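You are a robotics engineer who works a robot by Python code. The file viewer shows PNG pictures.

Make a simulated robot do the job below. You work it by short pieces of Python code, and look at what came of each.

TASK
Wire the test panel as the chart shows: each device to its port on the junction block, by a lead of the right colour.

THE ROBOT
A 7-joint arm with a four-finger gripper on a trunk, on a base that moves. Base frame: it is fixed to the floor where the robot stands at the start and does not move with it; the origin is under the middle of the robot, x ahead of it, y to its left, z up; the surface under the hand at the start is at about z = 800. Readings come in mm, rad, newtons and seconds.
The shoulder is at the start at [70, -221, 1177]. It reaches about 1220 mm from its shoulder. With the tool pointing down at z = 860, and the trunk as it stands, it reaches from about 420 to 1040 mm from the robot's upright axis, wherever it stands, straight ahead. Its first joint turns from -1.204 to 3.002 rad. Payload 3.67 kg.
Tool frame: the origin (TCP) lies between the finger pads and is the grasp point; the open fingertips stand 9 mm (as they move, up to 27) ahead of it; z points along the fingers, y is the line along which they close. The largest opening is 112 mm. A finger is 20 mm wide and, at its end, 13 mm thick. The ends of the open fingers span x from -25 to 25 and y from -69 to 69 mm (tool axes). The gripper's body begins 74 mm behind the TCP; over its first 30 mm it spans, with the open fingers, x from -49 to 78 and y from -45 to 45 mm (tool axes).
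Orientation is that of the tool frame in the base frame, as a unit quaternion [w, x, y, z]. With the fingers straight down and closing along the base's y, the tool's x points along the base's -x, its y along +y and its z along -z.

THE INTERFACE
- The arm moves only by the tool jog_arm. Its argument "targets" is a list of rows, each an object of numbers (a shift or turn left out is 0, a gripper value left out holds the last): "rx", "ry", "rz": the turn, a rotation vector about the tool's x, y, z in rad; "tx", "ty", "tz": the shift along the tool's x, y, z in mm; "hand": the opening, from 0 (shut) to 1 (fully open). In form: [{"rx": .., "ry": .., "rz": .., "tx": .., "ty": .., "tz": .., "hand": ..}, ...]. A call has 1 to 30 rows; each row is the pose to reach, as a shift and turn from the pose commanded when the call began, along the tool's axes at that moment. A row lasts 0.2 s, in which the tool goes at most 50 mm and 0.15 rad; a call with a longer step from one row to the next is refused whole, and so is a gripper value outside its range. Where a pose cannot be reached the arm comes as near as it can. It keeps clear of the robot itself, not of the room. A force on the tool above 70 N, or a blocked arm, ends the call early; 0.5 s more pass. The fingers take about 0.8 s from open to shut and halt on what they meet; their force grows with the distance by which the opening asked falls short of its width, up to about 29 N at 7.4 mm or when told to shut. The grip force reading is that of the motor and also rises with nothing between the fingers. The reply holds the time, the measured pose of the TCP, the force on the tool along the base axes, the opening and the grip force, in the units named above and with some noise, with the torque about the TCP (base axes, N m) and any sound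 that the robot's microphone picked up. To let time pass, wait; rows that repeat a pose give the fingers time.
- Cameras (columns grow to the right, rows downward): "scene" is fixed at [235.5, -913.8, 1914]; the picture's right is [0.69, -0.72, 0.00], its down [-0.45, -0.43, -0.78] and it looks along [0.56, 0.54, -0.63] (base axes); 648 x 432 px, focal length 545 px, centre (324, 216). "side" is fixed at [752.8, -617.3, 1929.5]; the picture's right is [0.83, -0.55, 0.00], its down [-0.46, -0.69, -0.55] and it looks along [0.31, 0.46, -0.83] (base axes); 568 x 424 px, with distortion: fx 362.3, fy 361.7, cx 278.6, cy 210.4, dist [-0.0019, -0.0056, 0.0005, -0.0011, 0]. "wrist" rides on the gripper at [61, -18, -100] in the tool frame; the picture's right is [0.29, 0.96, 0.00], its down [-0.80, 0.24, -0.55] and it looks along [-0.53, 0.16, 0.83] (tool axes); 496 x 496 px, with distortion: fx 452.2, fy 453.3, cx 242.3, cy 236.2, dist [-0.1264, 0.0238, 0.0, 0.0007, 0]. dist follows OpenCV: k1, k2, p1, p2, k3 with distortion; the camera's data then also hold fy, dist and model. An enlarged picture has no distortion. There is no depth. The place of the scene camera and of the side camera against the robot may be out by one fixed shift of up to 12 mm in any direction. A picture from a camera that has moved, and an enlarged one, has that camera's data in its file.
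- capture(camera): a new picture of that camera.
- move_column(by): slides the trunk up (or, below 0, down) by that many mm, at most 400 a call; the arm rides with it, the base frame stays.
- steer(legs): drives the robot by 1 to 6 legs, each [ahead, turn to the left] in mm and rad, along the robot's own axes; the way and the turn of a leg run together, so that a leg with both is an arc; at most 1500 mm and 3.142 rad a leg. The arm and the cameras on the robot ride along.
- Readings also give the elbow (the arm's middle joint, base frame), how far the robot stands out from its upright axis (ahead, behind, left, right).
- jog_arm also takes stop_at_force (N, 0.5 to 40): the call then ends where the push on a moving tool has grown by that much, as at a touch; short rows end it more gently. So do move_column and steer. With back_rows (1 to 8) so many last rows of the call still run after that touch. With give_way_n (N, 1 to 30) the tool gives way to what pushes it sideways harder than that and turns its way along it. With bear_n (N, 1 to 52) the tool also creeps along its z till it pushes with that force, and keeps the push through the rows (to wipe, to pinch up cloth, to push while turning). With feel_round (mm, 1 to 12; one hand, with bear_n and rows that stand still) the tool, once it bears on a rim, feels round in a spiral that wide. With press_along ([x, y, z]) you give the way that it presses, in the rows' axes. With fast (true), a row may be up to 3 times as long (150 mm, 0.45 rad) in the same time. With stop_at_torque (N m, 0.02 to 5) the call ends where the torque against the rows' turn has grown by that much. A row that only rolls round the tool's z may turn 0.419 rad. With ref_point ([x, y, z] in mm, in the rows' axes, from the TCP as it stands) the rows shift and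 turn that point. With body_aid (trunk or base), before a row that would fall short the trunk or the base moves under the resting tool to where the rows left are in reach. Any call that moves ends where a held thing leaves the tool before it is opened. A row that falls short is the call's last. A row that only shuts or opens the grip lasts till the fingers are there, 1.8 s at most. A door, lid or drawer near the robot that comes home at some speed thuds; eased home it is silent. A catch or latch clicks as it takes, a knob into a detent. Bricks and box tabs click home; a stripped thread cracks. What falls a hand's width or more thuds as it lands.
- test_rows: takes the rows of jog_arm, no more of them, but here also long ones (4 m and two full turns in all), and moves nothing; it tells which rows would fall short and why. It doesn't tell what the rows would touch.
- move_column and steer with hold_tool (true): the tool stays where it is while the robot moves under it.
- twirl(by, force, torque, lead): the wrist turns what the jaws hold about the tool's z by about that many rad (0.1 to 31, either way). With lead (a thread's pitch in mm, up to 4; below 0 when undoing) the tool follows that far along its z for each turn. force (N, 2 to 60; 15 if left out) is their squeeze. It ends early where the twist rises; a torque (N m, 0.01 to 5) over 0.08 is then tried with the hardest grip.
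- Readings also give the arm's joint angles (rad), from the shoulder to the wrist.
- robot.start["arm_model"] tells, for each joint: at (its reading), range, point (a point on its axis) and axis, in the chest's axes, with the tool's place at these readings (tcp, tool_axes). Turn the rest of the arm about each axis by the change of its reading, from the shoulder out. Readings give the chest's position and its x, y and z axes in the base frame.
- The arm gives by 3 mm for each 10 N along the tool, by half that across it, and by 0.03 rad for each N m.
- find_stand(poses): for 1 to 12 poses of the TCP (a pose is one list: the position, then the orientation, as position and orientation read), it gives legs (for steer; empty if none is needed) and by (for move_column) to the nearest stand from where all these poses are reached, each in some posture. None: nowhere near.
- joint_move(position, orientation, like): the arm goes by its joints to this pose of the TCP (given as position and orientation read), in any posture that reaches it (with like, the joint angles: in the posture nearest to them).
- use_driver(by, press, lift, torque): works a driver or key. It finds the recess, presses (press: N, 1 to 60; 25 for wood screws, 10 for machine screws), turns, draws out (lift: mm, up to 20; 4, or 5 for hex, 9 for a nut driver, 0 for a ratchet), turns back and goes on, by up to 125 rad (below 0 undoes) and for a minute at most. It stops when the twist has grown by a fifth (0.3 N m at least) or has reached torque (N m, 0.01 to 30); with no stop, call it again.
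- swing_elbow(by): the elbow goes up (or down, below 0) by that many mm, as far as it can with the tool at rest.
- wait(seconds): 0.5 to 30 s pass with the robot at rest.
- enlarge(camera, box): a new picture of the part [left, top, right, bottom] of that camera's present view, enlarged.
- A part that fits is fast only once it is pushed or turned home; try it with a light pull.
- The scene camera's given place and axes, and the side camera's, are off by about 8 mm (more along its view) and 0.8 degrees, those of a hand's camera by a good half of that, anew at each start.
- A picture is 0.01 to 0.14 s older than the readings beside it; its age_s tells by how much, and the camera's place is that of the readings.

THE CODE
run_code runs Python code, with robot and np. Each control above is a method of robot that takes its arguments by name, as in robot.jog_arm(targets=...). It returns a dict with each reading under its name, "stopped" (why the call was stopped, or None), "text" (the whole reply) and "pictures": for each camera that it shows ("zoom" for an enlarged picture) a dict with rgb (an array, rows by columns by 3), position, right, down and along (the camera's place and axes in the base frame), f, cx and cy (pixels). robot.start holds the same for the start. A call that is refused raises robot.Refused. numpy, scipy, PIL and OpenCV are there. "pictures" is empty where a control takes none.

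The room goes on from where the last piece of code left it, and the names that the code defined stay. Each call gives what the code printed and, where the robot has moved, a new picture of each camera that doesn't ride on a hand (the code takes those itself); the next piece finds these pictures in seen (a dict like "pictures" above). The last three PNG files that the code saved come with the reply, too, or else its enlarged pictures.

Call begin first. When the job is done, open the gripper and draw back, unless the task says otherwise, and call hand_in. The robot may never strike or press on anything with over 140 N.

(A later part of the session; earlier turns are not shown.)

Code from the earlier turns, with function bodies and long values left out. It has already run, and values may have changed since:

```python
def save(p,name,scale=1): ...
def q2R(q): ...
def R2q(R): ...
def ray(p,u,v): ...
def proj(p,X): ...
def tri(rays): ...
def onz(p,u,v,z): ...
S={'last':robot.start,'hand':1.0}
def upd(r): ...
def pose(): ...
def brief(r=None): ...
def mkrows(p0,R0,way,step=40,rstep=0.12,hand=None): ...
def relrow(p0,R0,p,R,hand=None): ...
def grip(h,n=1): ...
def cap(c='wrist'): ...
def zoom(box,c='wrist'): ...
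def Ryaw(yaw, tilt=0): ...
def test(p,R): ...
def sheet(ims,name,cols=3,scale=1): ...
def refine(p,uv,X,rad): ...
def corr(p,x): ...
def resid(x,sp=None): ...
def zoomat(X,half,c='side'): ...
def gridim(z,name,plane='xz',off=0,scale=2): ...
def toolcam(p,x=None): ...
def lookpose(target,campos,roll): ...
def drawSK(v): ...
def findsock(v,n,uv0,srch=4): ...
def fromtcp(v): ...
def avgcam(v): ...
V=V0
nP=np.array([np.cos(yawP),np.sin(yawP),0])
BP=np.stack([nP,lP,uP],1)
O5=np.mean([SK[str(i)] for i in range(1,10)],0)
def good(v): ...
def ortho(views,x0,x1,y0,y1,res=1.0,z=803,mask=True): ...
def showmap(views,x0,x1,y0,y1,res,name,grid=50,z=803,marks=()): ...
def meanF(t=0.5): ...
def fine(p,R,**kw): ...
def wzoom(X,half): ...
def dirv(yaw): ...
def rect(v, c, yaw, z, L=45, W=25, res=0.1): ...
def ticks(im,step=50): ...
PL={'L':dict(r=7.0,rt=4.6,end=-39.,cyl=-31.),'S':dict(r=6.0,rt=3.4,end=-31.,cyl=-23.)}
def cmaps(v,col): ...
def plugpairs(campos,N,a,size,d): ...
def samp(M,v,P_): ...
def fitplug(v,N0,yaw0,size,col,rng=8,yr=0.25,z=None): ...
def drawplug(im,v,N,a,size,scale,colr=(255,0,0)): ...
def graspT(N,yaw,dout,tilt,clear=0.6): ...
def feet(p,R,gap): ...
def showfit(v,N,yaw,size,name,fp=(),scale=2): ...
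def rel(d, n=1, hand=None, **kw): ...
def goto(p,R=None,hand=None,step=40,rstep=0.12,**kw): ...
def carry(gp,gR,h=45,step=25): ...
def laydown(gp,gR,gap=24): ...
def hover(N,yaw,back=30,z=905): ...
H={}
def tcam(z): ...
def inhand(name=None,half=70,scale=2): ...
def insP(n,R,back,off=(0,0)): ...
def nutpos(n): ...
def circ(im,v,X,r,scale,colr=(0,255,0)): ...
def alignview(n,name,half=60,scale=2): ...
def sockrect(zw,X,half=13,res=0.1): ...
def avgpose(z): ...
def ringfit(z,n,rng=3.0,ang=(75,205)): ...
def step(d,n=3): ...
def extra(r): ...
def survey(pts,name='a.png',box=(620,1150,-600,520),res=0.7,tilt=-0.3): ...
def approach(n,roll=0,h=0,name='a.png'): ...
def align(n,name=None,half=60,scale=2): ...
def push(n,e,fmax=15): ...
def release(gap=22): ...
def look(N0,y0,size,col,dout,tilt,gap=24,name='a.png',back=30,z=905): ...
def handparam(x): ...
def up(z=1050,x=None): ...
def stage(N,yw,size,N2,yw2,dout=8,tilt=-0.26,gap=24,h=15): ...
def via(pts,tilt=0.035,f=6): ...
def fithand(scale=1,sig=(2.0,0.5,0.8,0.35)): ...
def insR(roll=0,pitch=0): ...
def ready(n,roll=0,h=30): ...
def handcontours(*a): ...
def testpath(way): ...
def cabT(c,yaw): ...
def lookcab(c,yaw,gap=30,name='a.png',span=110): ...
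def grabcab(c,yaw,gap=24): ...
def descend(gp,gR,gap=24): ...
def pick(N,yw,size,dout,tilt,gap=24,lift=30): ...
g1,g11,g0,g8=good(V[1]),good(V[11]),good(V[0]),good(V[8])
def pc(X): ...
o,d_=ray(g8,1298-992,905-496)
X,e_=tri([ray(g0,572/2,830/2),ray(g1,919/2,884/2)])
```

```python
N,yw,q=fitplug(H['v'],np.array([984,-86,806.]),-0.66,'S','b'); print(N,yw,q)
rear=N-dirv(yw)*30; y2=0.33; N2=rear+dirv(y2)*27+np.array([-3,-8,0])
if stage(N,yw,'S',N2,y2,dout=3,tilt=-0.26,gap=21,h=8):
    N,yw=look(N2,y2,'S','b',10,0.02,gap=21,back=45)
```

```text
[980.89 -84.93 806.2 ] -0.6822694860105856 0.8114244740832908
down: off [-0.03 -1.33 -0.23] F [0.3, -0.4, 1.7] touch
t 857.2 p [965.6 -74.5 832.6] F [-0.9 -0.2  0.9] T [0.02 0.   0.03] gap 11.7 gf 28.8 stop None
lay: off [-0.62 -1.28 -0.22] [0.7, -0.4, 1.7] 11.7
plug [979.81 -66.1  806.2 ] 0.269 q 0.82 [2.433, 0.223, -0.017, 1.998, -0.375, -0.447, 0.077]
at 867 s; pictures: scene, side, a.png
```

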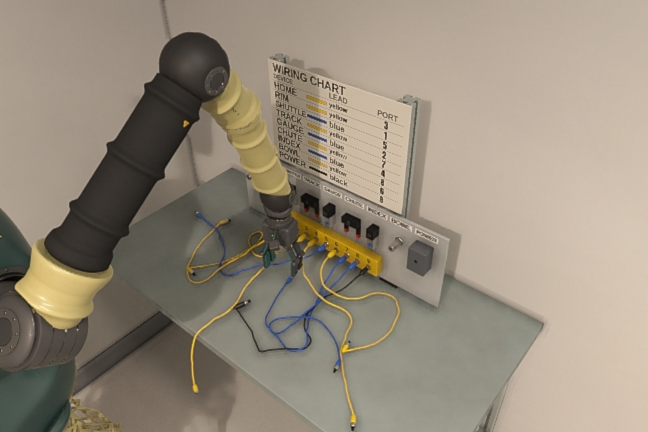

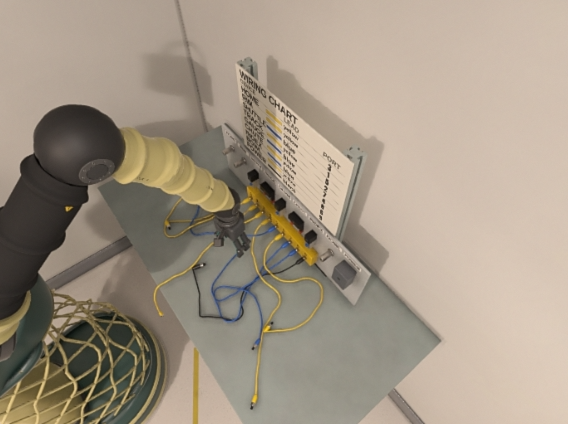

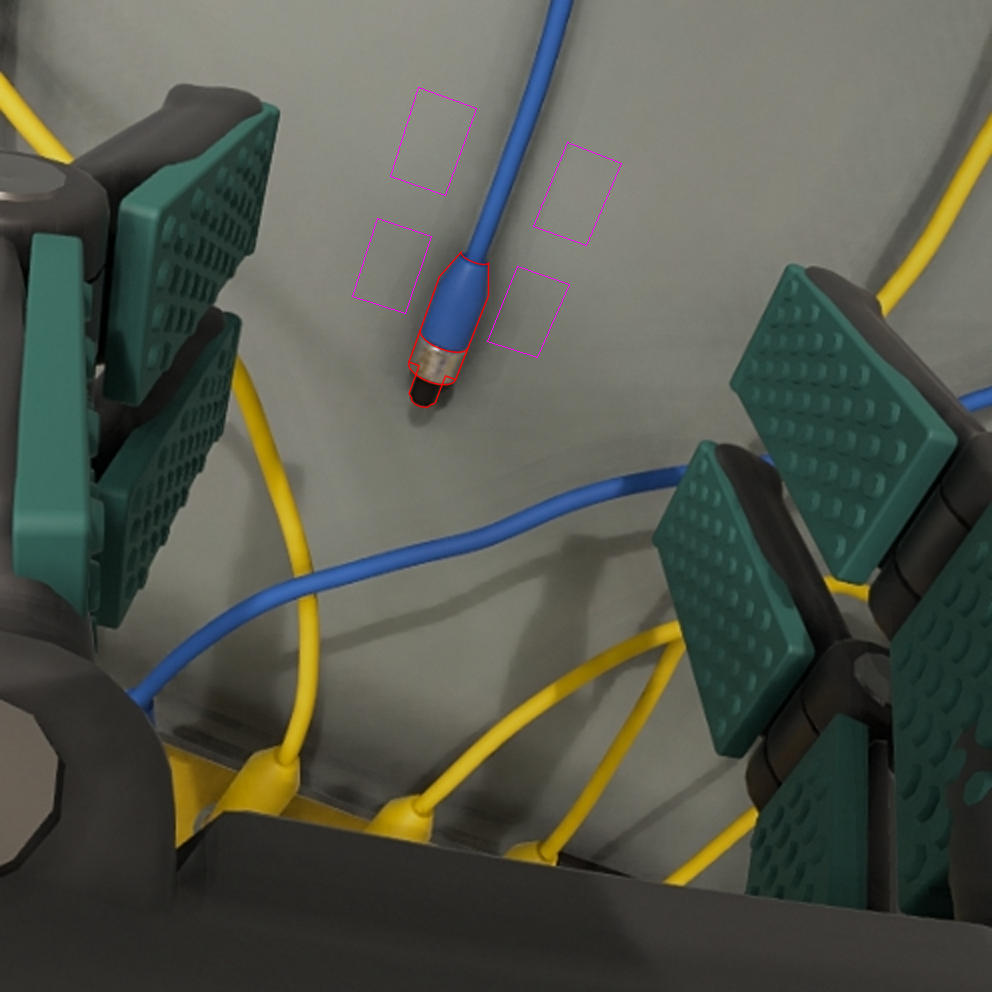

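```python
e=None
if pick(N,yw,'S',10,0.02,gap=21,lift=50):
    if via([([970,-88,995],0.1)],tilt=0.02): e=ready('GAUGE',0,0)
print(S['last']['elbow'])
if e is not None:
    sheet([fithand(),align('GAUGE',None,45,1)[1]],'b.png',2,1.6)
```

```text
down: off [-0.04 -0.6  -0.58] F [-0.4, 0.5, 0.9] touch
t 871.2 p [944.8 -76.4 827.3] F [-0.7  1.2  0.3] T [ 0.02 -0.03  0.04] gap 11.5 gf 29.0 stop None
t 872.9 p [945.2 -76.4 878.2] F [ 1.  -0.2  0.2] T [ 0.04 -0.02  0.04] gap 11.5 gf 29.2 stop None
t 878.2 p [970.7 -85.6 993.8] F [-0.5 -0.1  0.2] T [-0.03 -0.01  0.02] gap 11.5 gf 28.9 stop None
F [ 0.14 -0.43 -0.24] [-15.55  -0.27   0.22] [2.454, 0.232, -0.021, 1.724, -0.246, -0.705, 0.175]
in hand [ 0.16 -0.28 -0.19  0.01] [-35.45  -0.19  22.01] [-99.98   0.55   2.04] -2.42
socket vs model [-0.    0.19  0.33] nose->socket [6.88 0.42 0.05] q 2.59
[705.8, -164.9, 1552.6]
in hand [ 0.16 -0.28 -0.18  0.01] [-35.45  -0.19  22.01] [-99.98   0.53   2.03] -2.42
socket vs model [0.   0.18 0.35] nose->socket [6.88 0.42 0.08] q 2.6
at 883 s; pictures: scene, side, a.png, b.png
```

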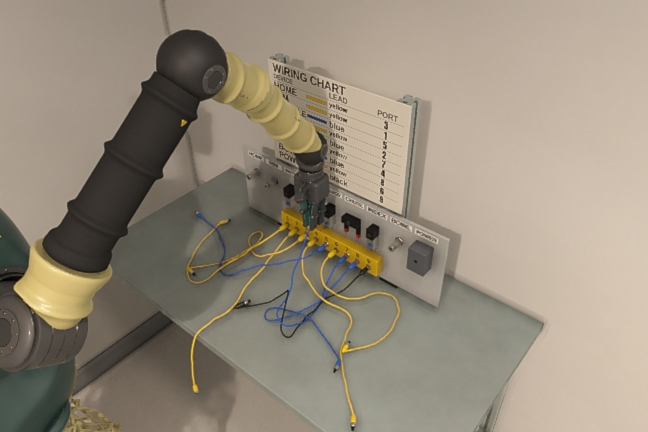

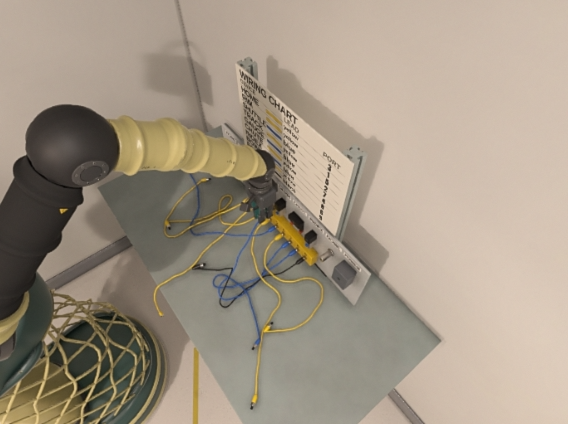

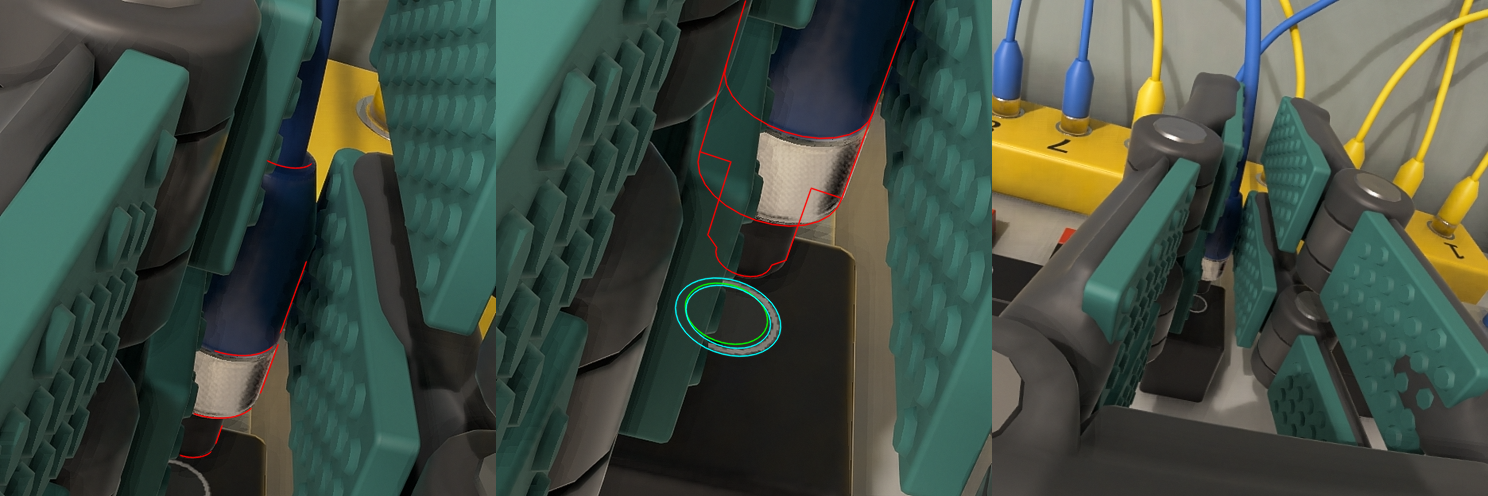

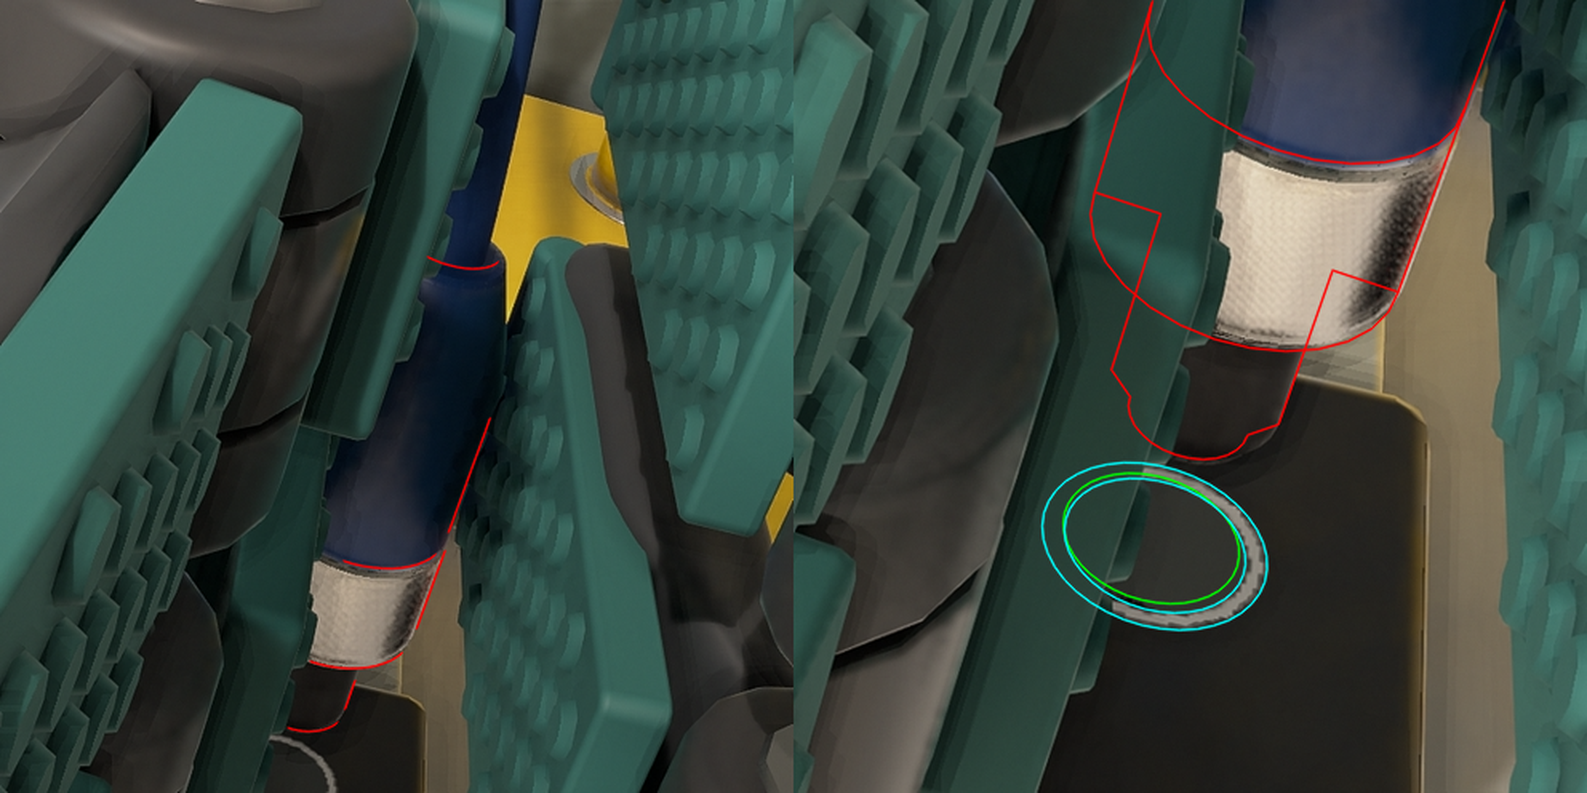

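```python
ok,ims=push('GAUGE',e); sheet(ims,'a.png',3)
if ok:
    release(20); up(1100,950)
    TV=survey([[800,-100,1150],[820,-380,1150]],box=(640,1150,-620,200),res=0.55,tilt=-0.32,name='b.png'); print(S['last']['joint angles'],S['last']['elbow'])
```

```text
socket vs model [ 0.    0.77 -0.13] nose->socket [ 3.92  0.23 -0.03] q 2.74
-9.7:0/-0/-0 | -7.8:-1/-0/-0 | -8.2:-2/-1/1 | -7.3:-3/0/1 | -5.9:-5/-1/-1 | -5.0:-6/1/-1 | -5.4:-9/-0/-1 | -5.2:-11/-1/1 | -0.6:-9/-2/1 | 0.8:-10/-0/-2 snap | 0.8:-14/1/-1
pull 0.9:-10/1/-2 | 0.8:-5/0/-0 | 0.8:-1/1/0 | -0.1:3/1/0 | -0.2:7/1/-1
held True [-0.19  1.56 -1.03]
t 901.1 p [1021.   -93.1 1054.7] F [ 0.3 -0.1  0.4] T [ 0.02  0.01 -0.04] gap 19.5 gf 0.0 stop None
[2.845, 0.243, -0.634, 1.923, -0.105, -1.15, -0.188] [541.3, -230.1, 1655.4]
at 909 s; pictures: scene, side, a.png, b.png
```

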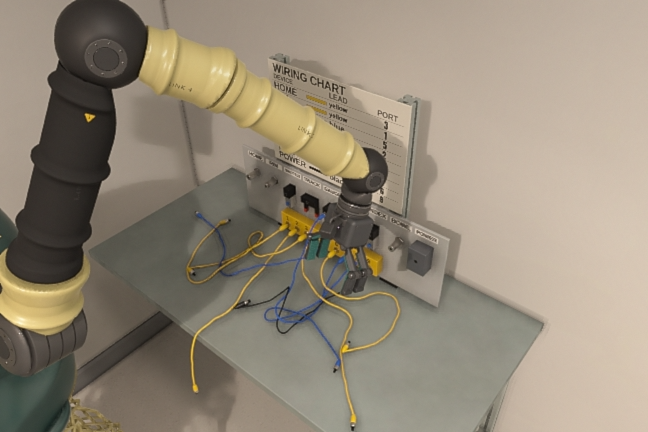

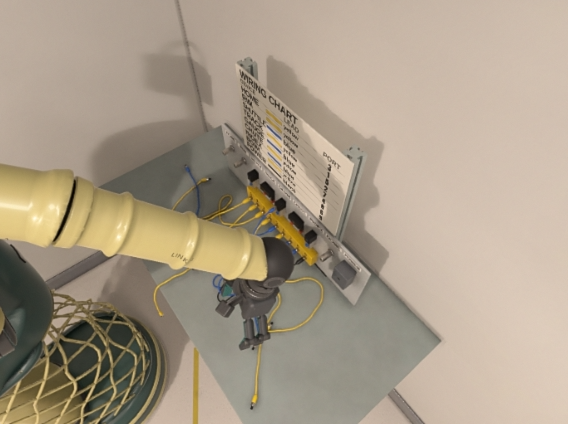

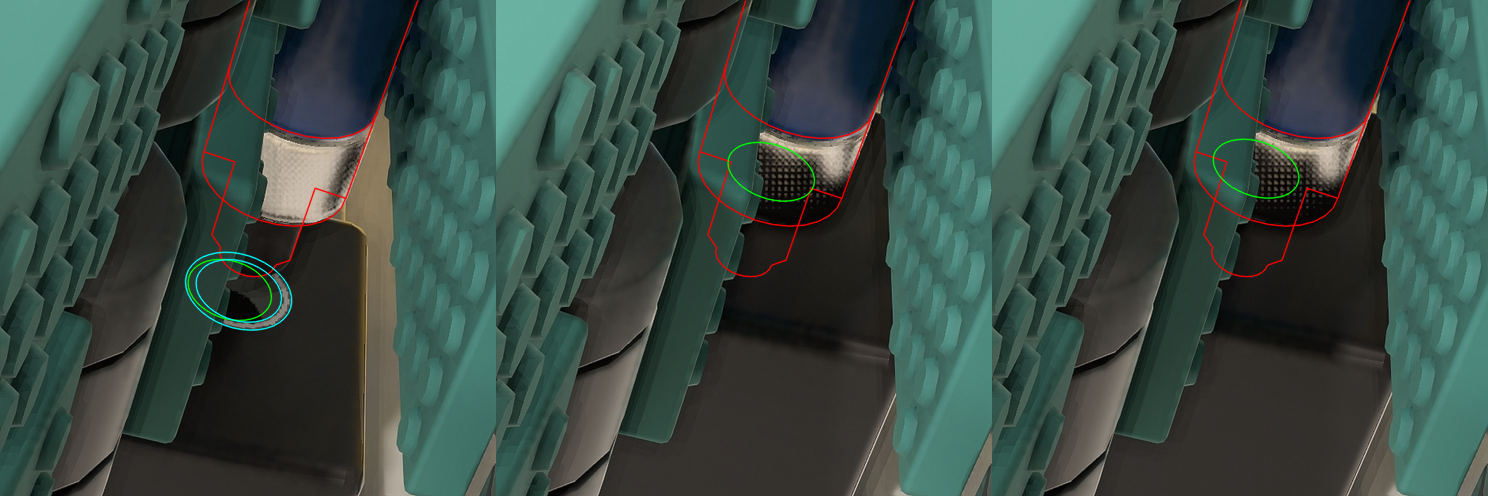

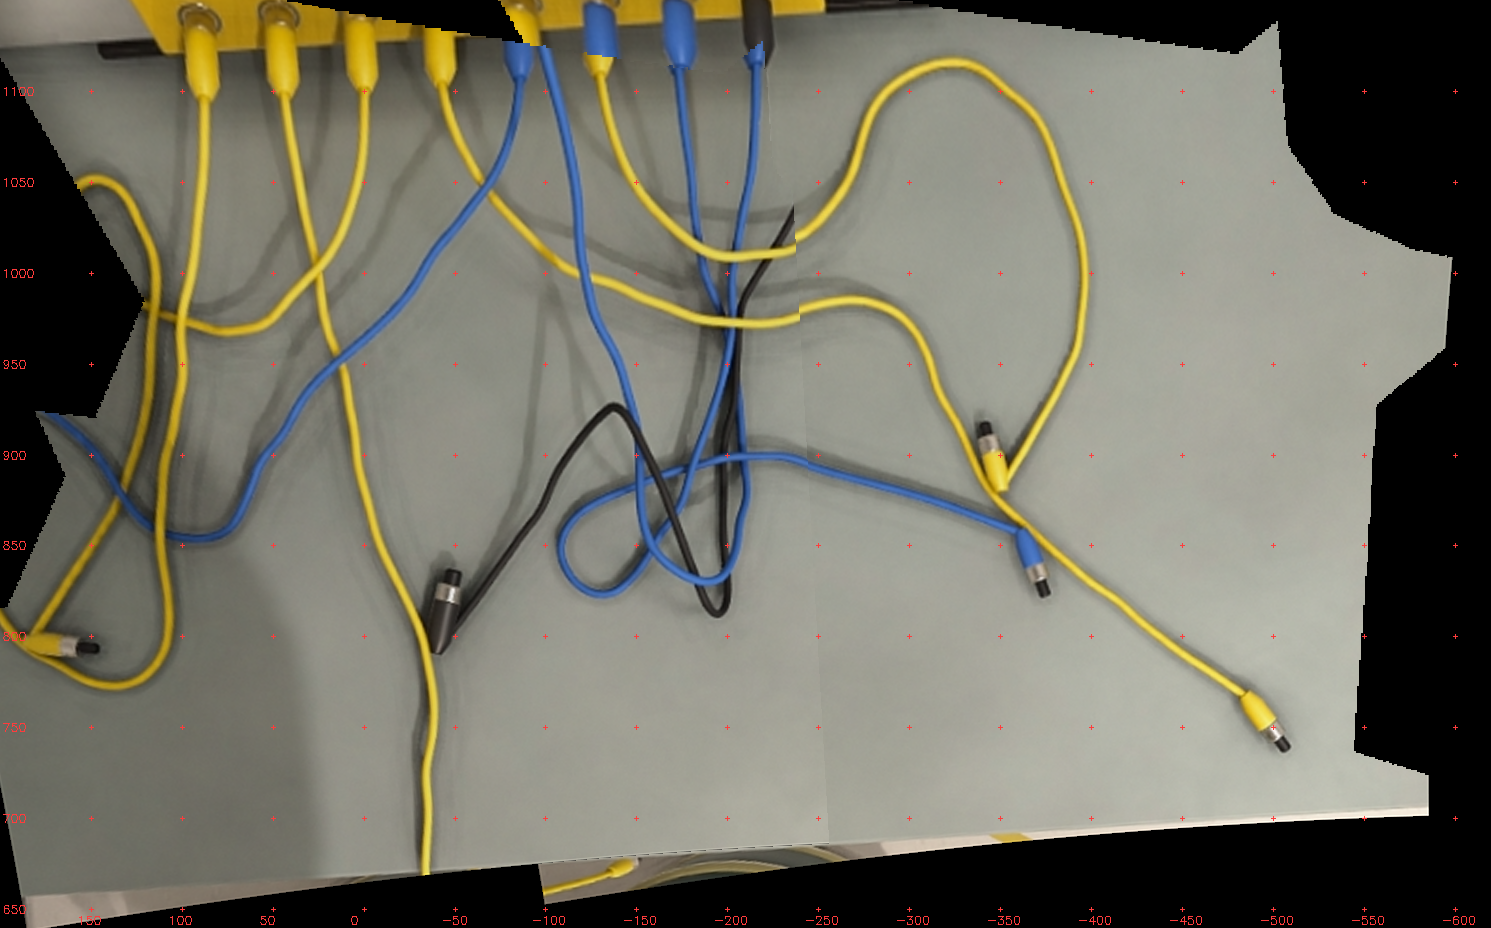

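```python
y0=np.arctan2(-21,-31)
print(testpath([([800,-440,1050],Ryaw(y0/2,0)),([780,-475,905],Ryaw(y0,0)),([775,-480,828],Ryaw(y0,0))]))
goto([800,-440,1050],Ryaw(y0/2,0),hand=70/112); goto([780,-470,960],Ryaw(y0,0))
N,yw=look([745,-501,806],y0,'S','y',10,0.02,gap=21,back=45); print(S['last']['elbow'])
```

```text
every row is in reach
plug [ 744.85 -502.34  806.2 ] -2.486 q 0.76 [2.374, 0.271, -0.897, 2.089, 0.937, -0.56, 1.072]
[727.0, -205.7, 1523.0]
at 916 s; pictures: scene, side, a.png
```

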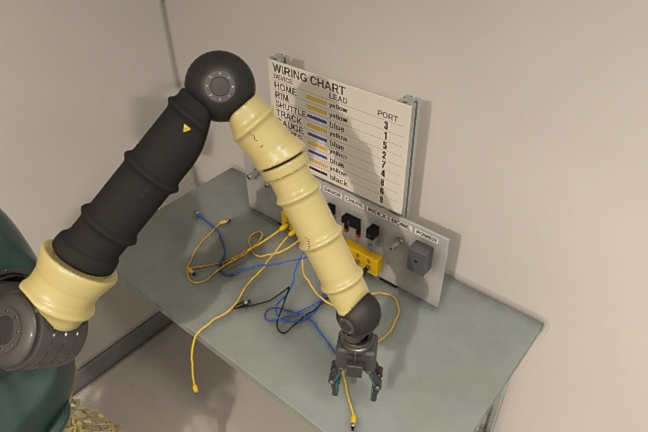

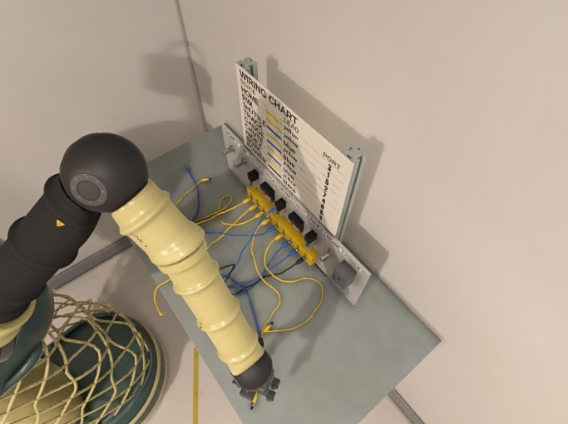

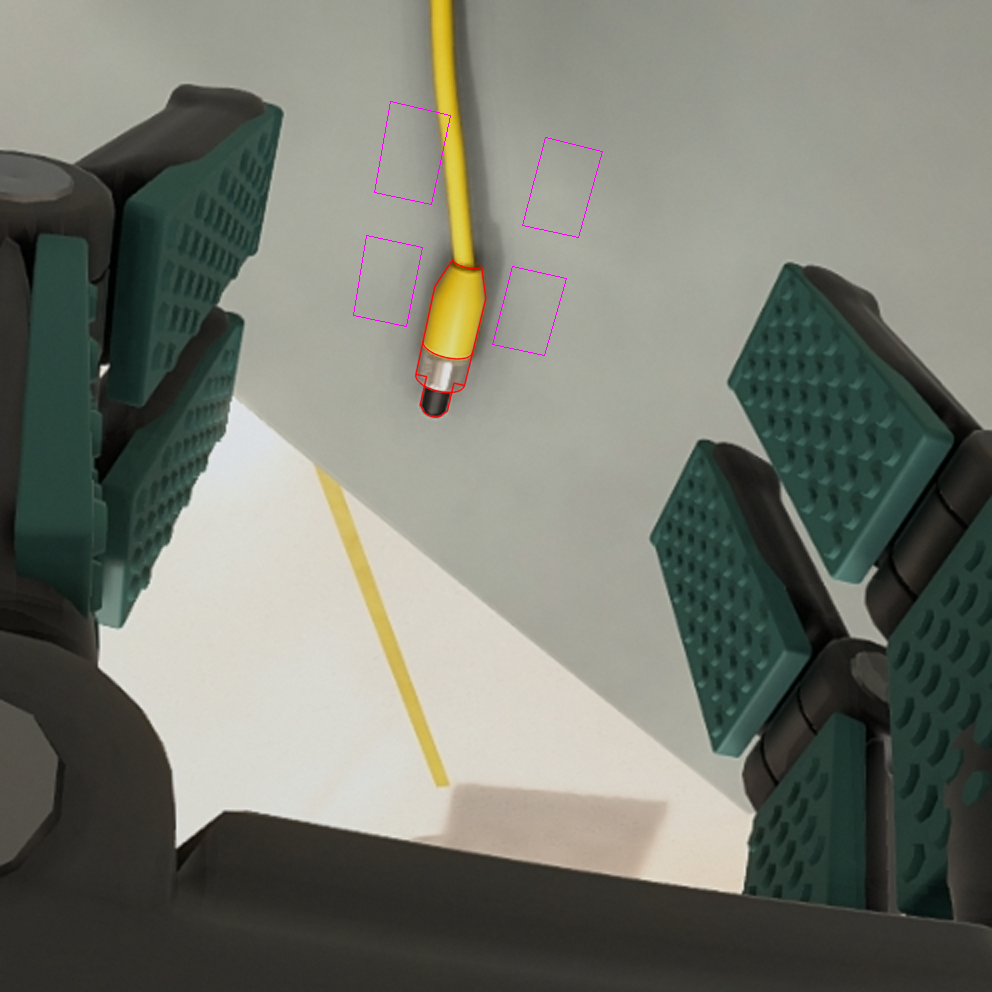

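```python
e=None
if pick(N,yw,'S',10,0.02,gap=34,lift=40):
    if via([([800,-430,980],-1.8),([860,-320,1040],-0.9),([950,-190,1020],0.0)],tilt=0.02): e=ready('CHUTE',0,0)
print(S['last']['elbow'])
```

```text
down: off [ 0.61  0.85 -0.3 ] F [-1.5, -0.3, 2.7] touch
t 921.3 p [ 773.5 -479.6  827.9] F [-0.7  0.   0.9] T [-0.02 -0.03  0.01] gap 11.7 gf 28.7 stop None
t 922.8 p [ 771.6 -479.3  867.7] F [ 1.  -0.2  0. ] T [ 0.   -0.03  0.01] gap 11.7 gf 28.8 stop None
t 942.0 p [ 949.6 -190.3 1018.5] F [ 0.2 -1.   0.2] T [-0.01  0.03  0.01] gap 11.7 gf 29.0 stop None
F [0.15 0.26 0.1 ] [-15.52   0.9    0.52] [2.435, 0.15, -0.239, 1.689, 0.072, -0.712, -0.175]
in hand [ 0.07 -0.17  0.3  -0.05] [-36.18  -0.31  22.  ] [-99.98  -0.85   1.86] -2.48
socket vs model [-0.    0.77 -0.1 ] nose->socket [6.92 0.57 0.31] q 2.6
[708.5, -131.9, 1548.8]
at 949 s; pictures: scene, side, a.png
```

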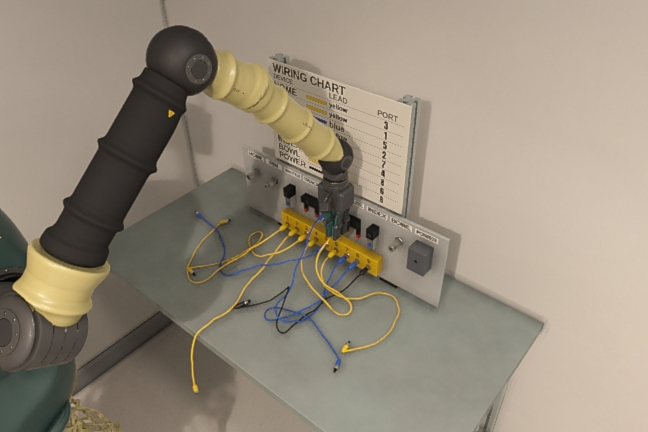

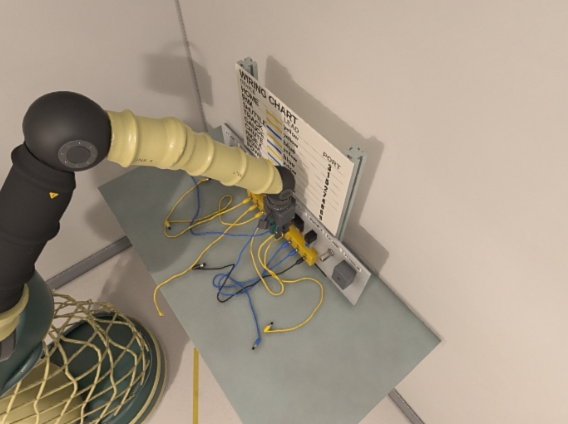

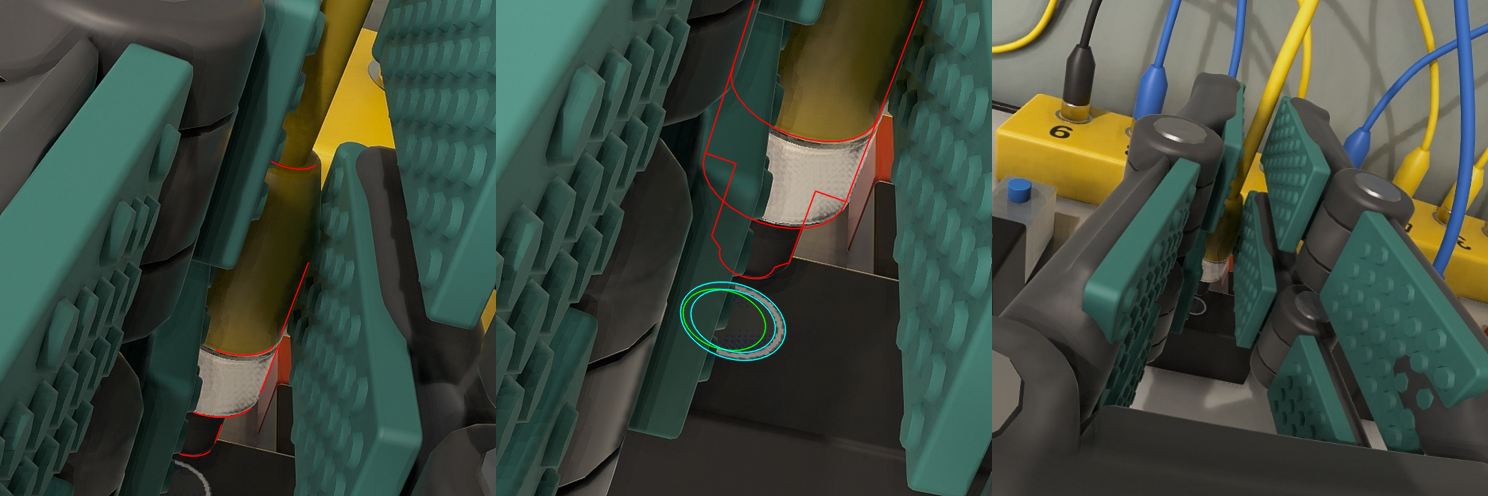

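```python
ok,ims=push('CHUTE',e); sheet(ims,'b.png',3)
if ok:
    release(20); goto([930,-300,1080],Ryaw(0,0),step=20)
    goto([880,-360,1000],Ryaw(0,0))
    lookcab([880,-360],0.0,14,span=130); print(S['last']['joint angles'],S['last']['elbow'])
```

```text
socket vs model [-0.    1.23 -0.51] nose->socket [ 3.77 -0.21 -0.37] q 2.38
-9.0:0/0/0 | -9.2:-0/-1/-0 | -6.7:-1/-1/-1 | -5.6:-3/-1/-1 | -5.5:-6/-0/-0 | -3.8:-8/-0/-0 | -4.3:-10/-1/-0 | -1.8:-10/-2/-0 | 0.6:-9/-1/-1 snap | 1.5:-11/-1/-1 | 1.7:-13/1/-0
pull 1.6:-10/1/-1 | 1.6:-6/1/-1 | 1.6:-2/1/-1 | 1.5:3/1/-2 | 1.4:6/0/-2
held True [1.76 0.63 0.2 ]
t 966.9 p [1034.  -164.7 1055.3] F [-0.6  0.5  0.3] T [ 0.   -0.03  0.01] gap 20.2 gf 0.0 stop None
[2.581, 0.391, -0.511, 2.042, -0.066, -0.429, -0.349] [656.2, -272.6, 1568.8]
at 972 s; pictures: scene, side, b.png, a.png
```

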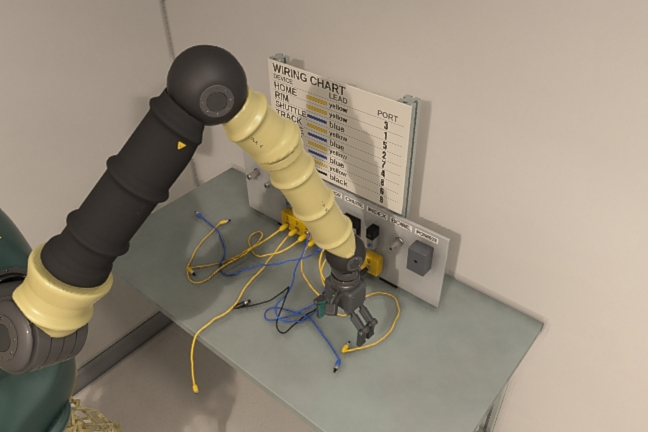

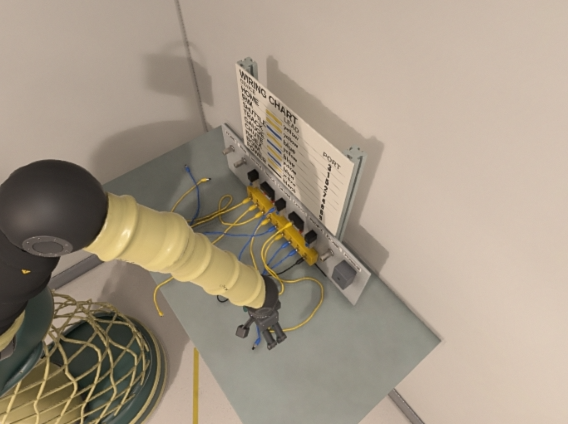

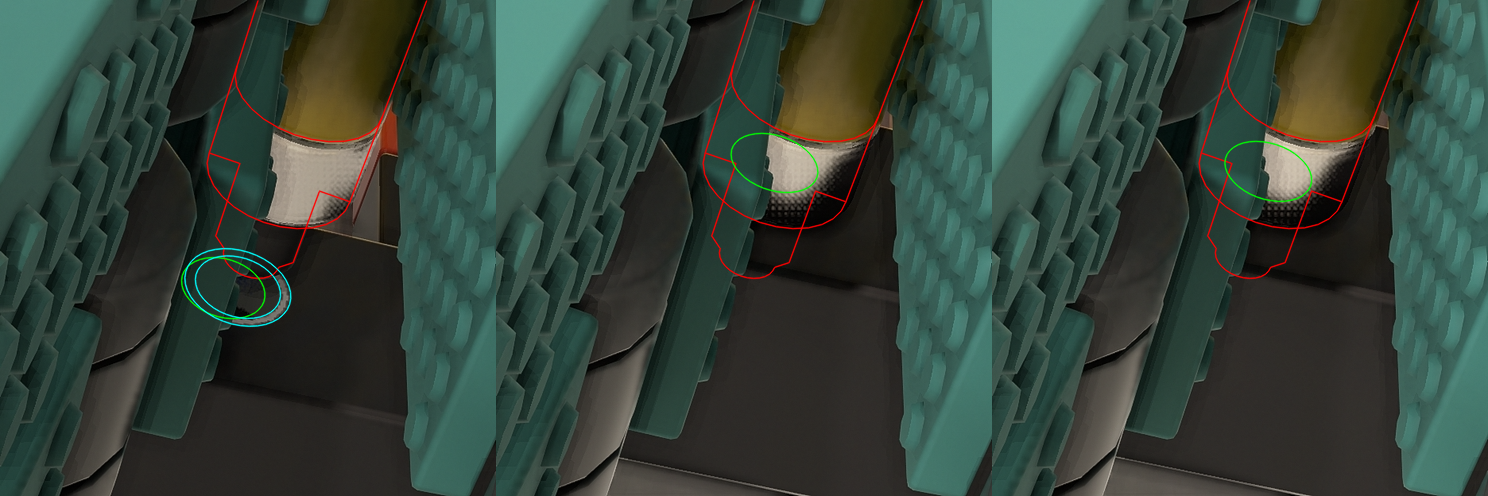

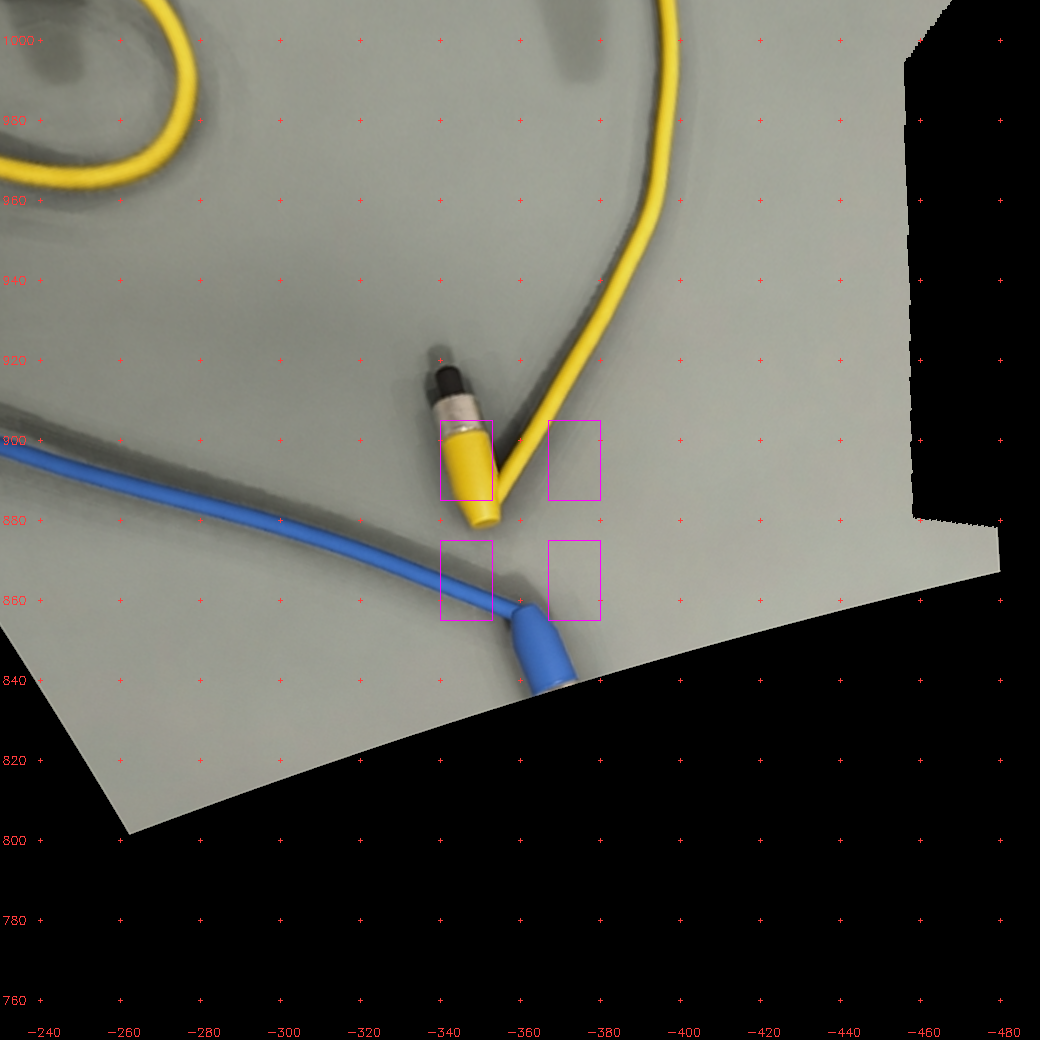

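```python
def relay(c,yaw,c2,yaw2,gap=14,h=55,run=50):
    # tool -x points upstream along the cable; the plug hangs behind the rear fingers
    if not grabcab(c,yaw,gap): return False
    r=rel([0,0,h],8,stop_at_force=4)
    e_=np.array([c2[0],c2[1],827.6]); s_=e_-dirv(yaw2)*run
    if not r['stopped']: r=goto(s_+[0,0,h],Ryaw(yaw2,0),step=5,rstep=0.06,stop_at_force=4)
    if r['stopped']: brief(); return False
    upd(robot.wait(seconds=1.0)); H['pic']=cap()
    goto(s_+dirv(yaw2)*4+[0,0,38],Ryaw(yaw2,0),step=4)
    goto(s_+dirv(yaw2)*22+[0,0,24],Ryaw(yaw2,0),step=4)
    goto(e_-dirv(yaw2)*10+[0,0,7],Ryaw(yaw2,0),step=4)
    r=goto(e_+[0,0,2],Ryaw(yaw2,0),step=3,stop_at_force=3); brief()
    grip(14/112,2); rel([0,0,45],5); return True
if relay([925,-376],-0.53,[935,-460],-1.2):
    save(H['pic'],'b.png')
    goto([920,-420,930],Ryaw(0,0),hand=1)
    lookcab([915,-410],0.0,14,span=130)
```

```text
down: off [-0.17  0.42 -0.48] F [-0.7, 0.6, 1.1] touch
t 977.4 p [ 924.9 -374.7  827.5] F [-0.5 -0.4  1.2] T [ 0.01 -0.01  0.03] gap 4.1 gf 28.8 stop None
t 990.2 p [ 935.2 -460.   831.2] F [ 1.4 -0.1  0.3] T [0.02 0.02 0.03] gap 3.6 gf 28.8 stop None
at 1001 s; pictures: scene, side, b.png, a.png
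```

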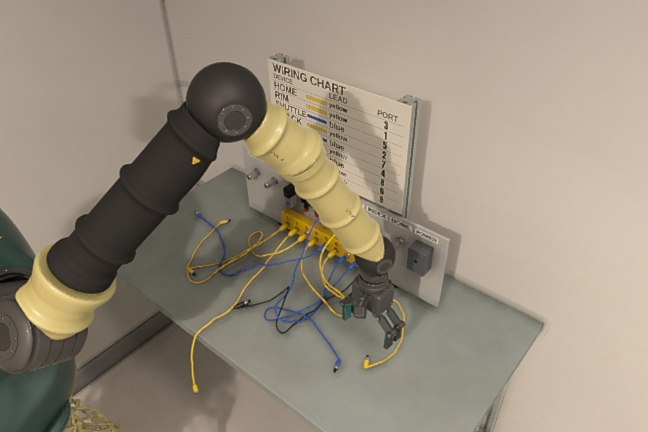

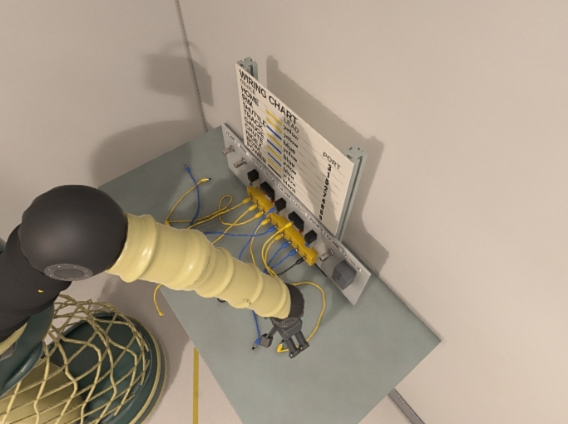

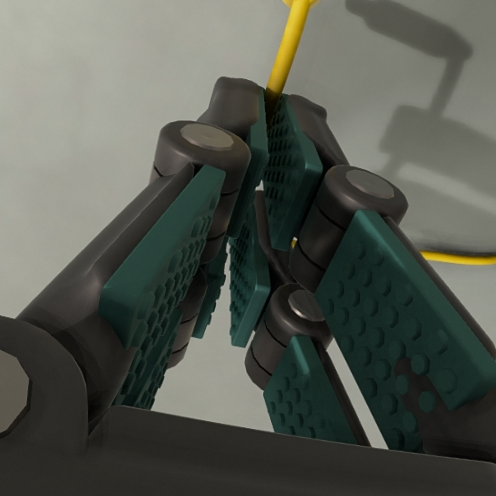

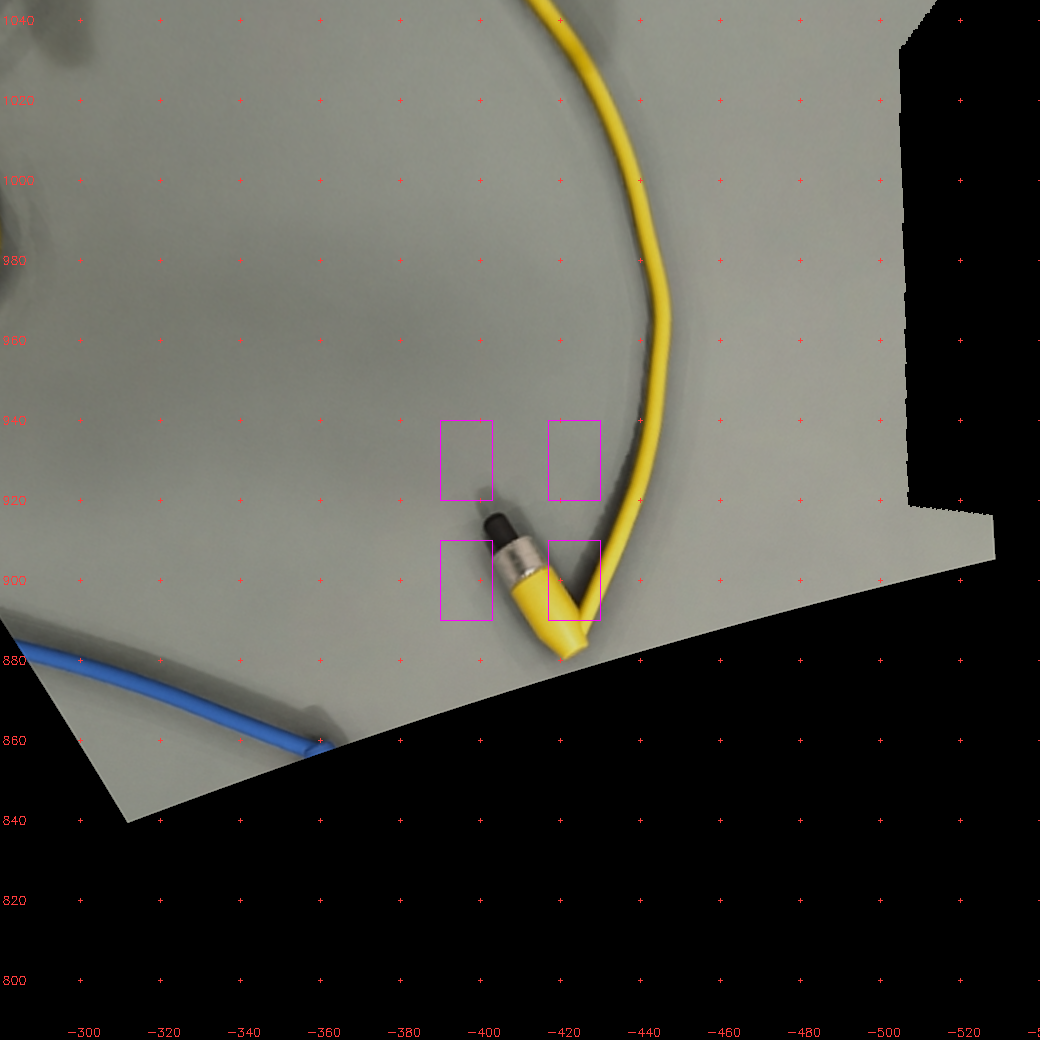

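```python
N,yw,q=fitplug(H['v'],np.array([908,-408,806.]),0.56,'S','y'); print(N,yw,q)
def swivelT(N,yw,flip,s=12):
    p=N+dirv(yw)*s; p[2]=827.6; return p,Ryaw(yw+flip*np.pi,0)
gp,gR=swivelT(N,yw,-1)
showmap([H['v']],800,1000,-510,-310,0.25,'a.png',grid=20,z=802,marks=feet(gp,gR,19))
rear=N-dirv(yw)*30.3; y2=2.5; N2=rear+dirv(y2)*30.3
gp2,gR2=swivelT(N2,y2,-1)
showmap([H['v']],800,1000,-510,-310,0.25,'b.png',grid=20,z=802,marks=feet(gp2,gR2,19))
print(testpath([(gp+[0,0,80],Ryaw(-1.3,0)),(gp+[0,0,30],gR),(gp,gR),(gp2,gR2)]))
```

```text
[ 906.91 -407.9   806.2 ] 0.576292364821711 0.7791360081338019
every row is in reach
at 1001 s; pictures: scene, side, a.png, b.png
```

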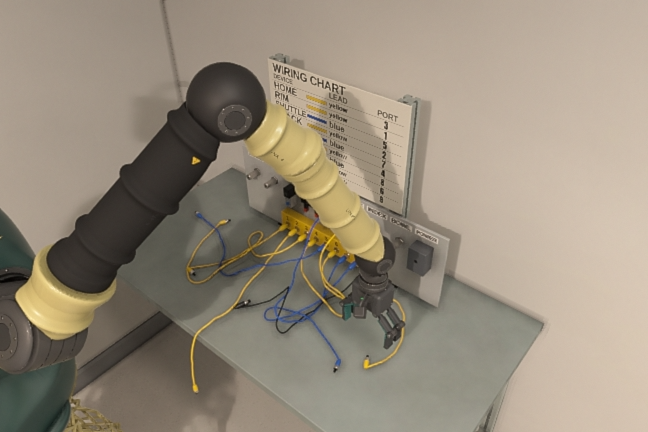

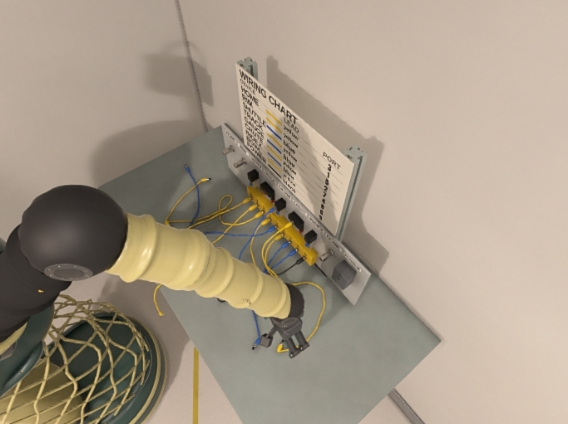

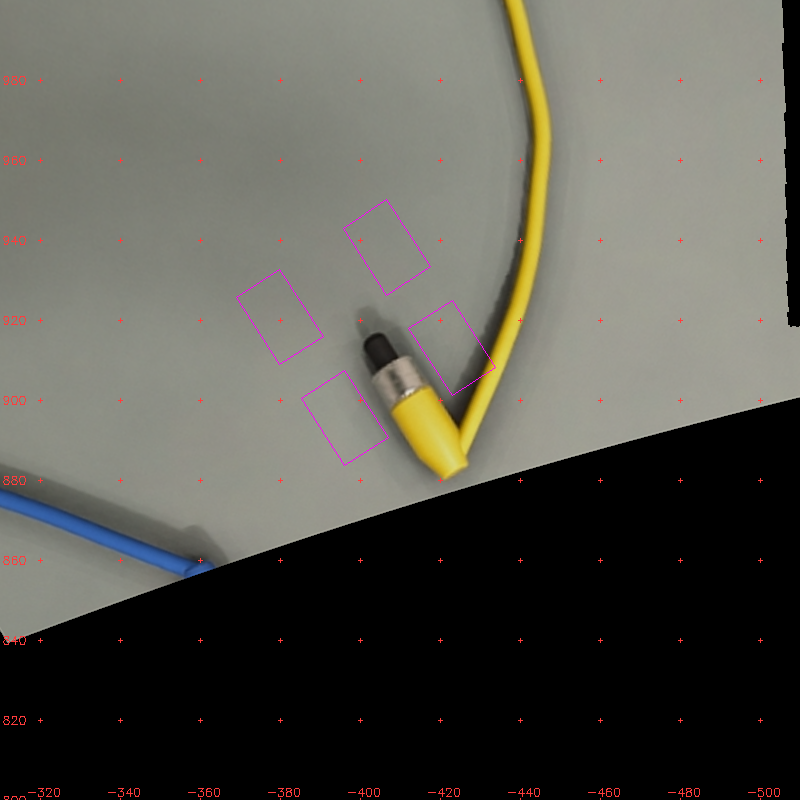

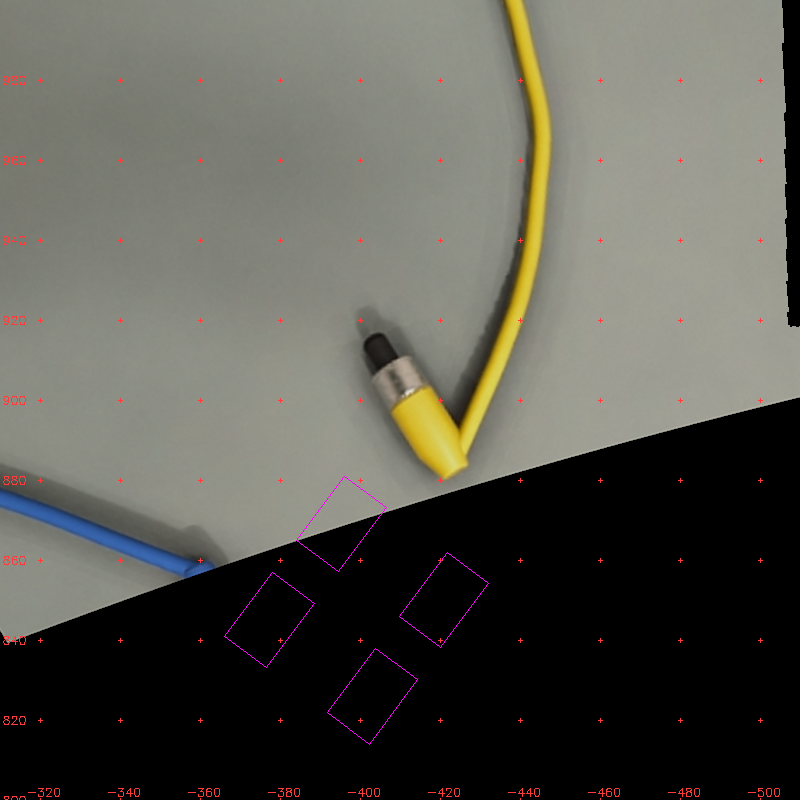

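```python
def swivel(N,yw,size,flip,y2,rear2=None,s=15,gap=18,h=16):
    L_=-PL[size]['end']; rear=N-dirv(yw)*L_; rear2=rear if rear2 is None else np.array([rear2[0],rear2[1],rear[2]])
    gp,gR=swivelT(N,yw,flip,s); off=descend(gp,gR,gap)
    if off[2]>1.8: print('fingers stand on something'); rel([0,0,30],3); return None
    grip(0); brief()
    if S['last']['finger_gap']<9: print('bad grip'); grip(gap/112,2); rel([0,0,30],3); return None
    rel([0,0,h],3); n=max(1,int(abs(y2-yw)/0.35))
    for i in range(1,n+1):
        y=yw+(y2-yw)*i/n; Ni=rear+(rear2-rear)*i/n+dirv(y)*L_; gp,gR=swivelT(Ni,y,flip,s)
        r=goto(gp+[0,0,h],gR,step=5,rstep=0.07,stop_at_force=5)
        if r['stopped']: brief(); return None
    r=goto(gp+[0,0,-3],gR,step=3,stop_at_force=2.5); print('lay: off',pose()[0]-gp,r['ft_force'],r['finger_gap'])
    grip(gap/112,2); rel([0,0,45],5); return Ni
goto(gp+[0,0,90],Ryaw(-1.3,0),hand=18/112); goto(gp+[0,0,60],gR)
N2=swivel(N,yw,'S',-1,2.65,[878,-438])
if N2 is not None:
    goto([870,-420,930],Ryaw(-0.4,0),hand=1)
    lookcab([850,-405],-0.4,14,span=110); print(S['last']['joint angles'],S['last']['elbow'])
```

```text
down: off [-0.75  0.73 -1.01] F [0.4, -0.2, 0.9] touch
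t 1012.5 p [ 918.5 -399.6  826.2] F [ 0.  -0.5  1. ] T [-0.01  0.01  0.  ] gap 11.5 gf 28.3 stop None
lay: off [-0.56  1.72 -0.1 ] [0.7, 0.2, 2.9] 11.5
[2.594, 0.396, -0.62, 2.061, 0.084, -0.419, -0.176] [651.2, -282.3, 1572.9]
at 1029 s; pictures: scene, side, a.png
```

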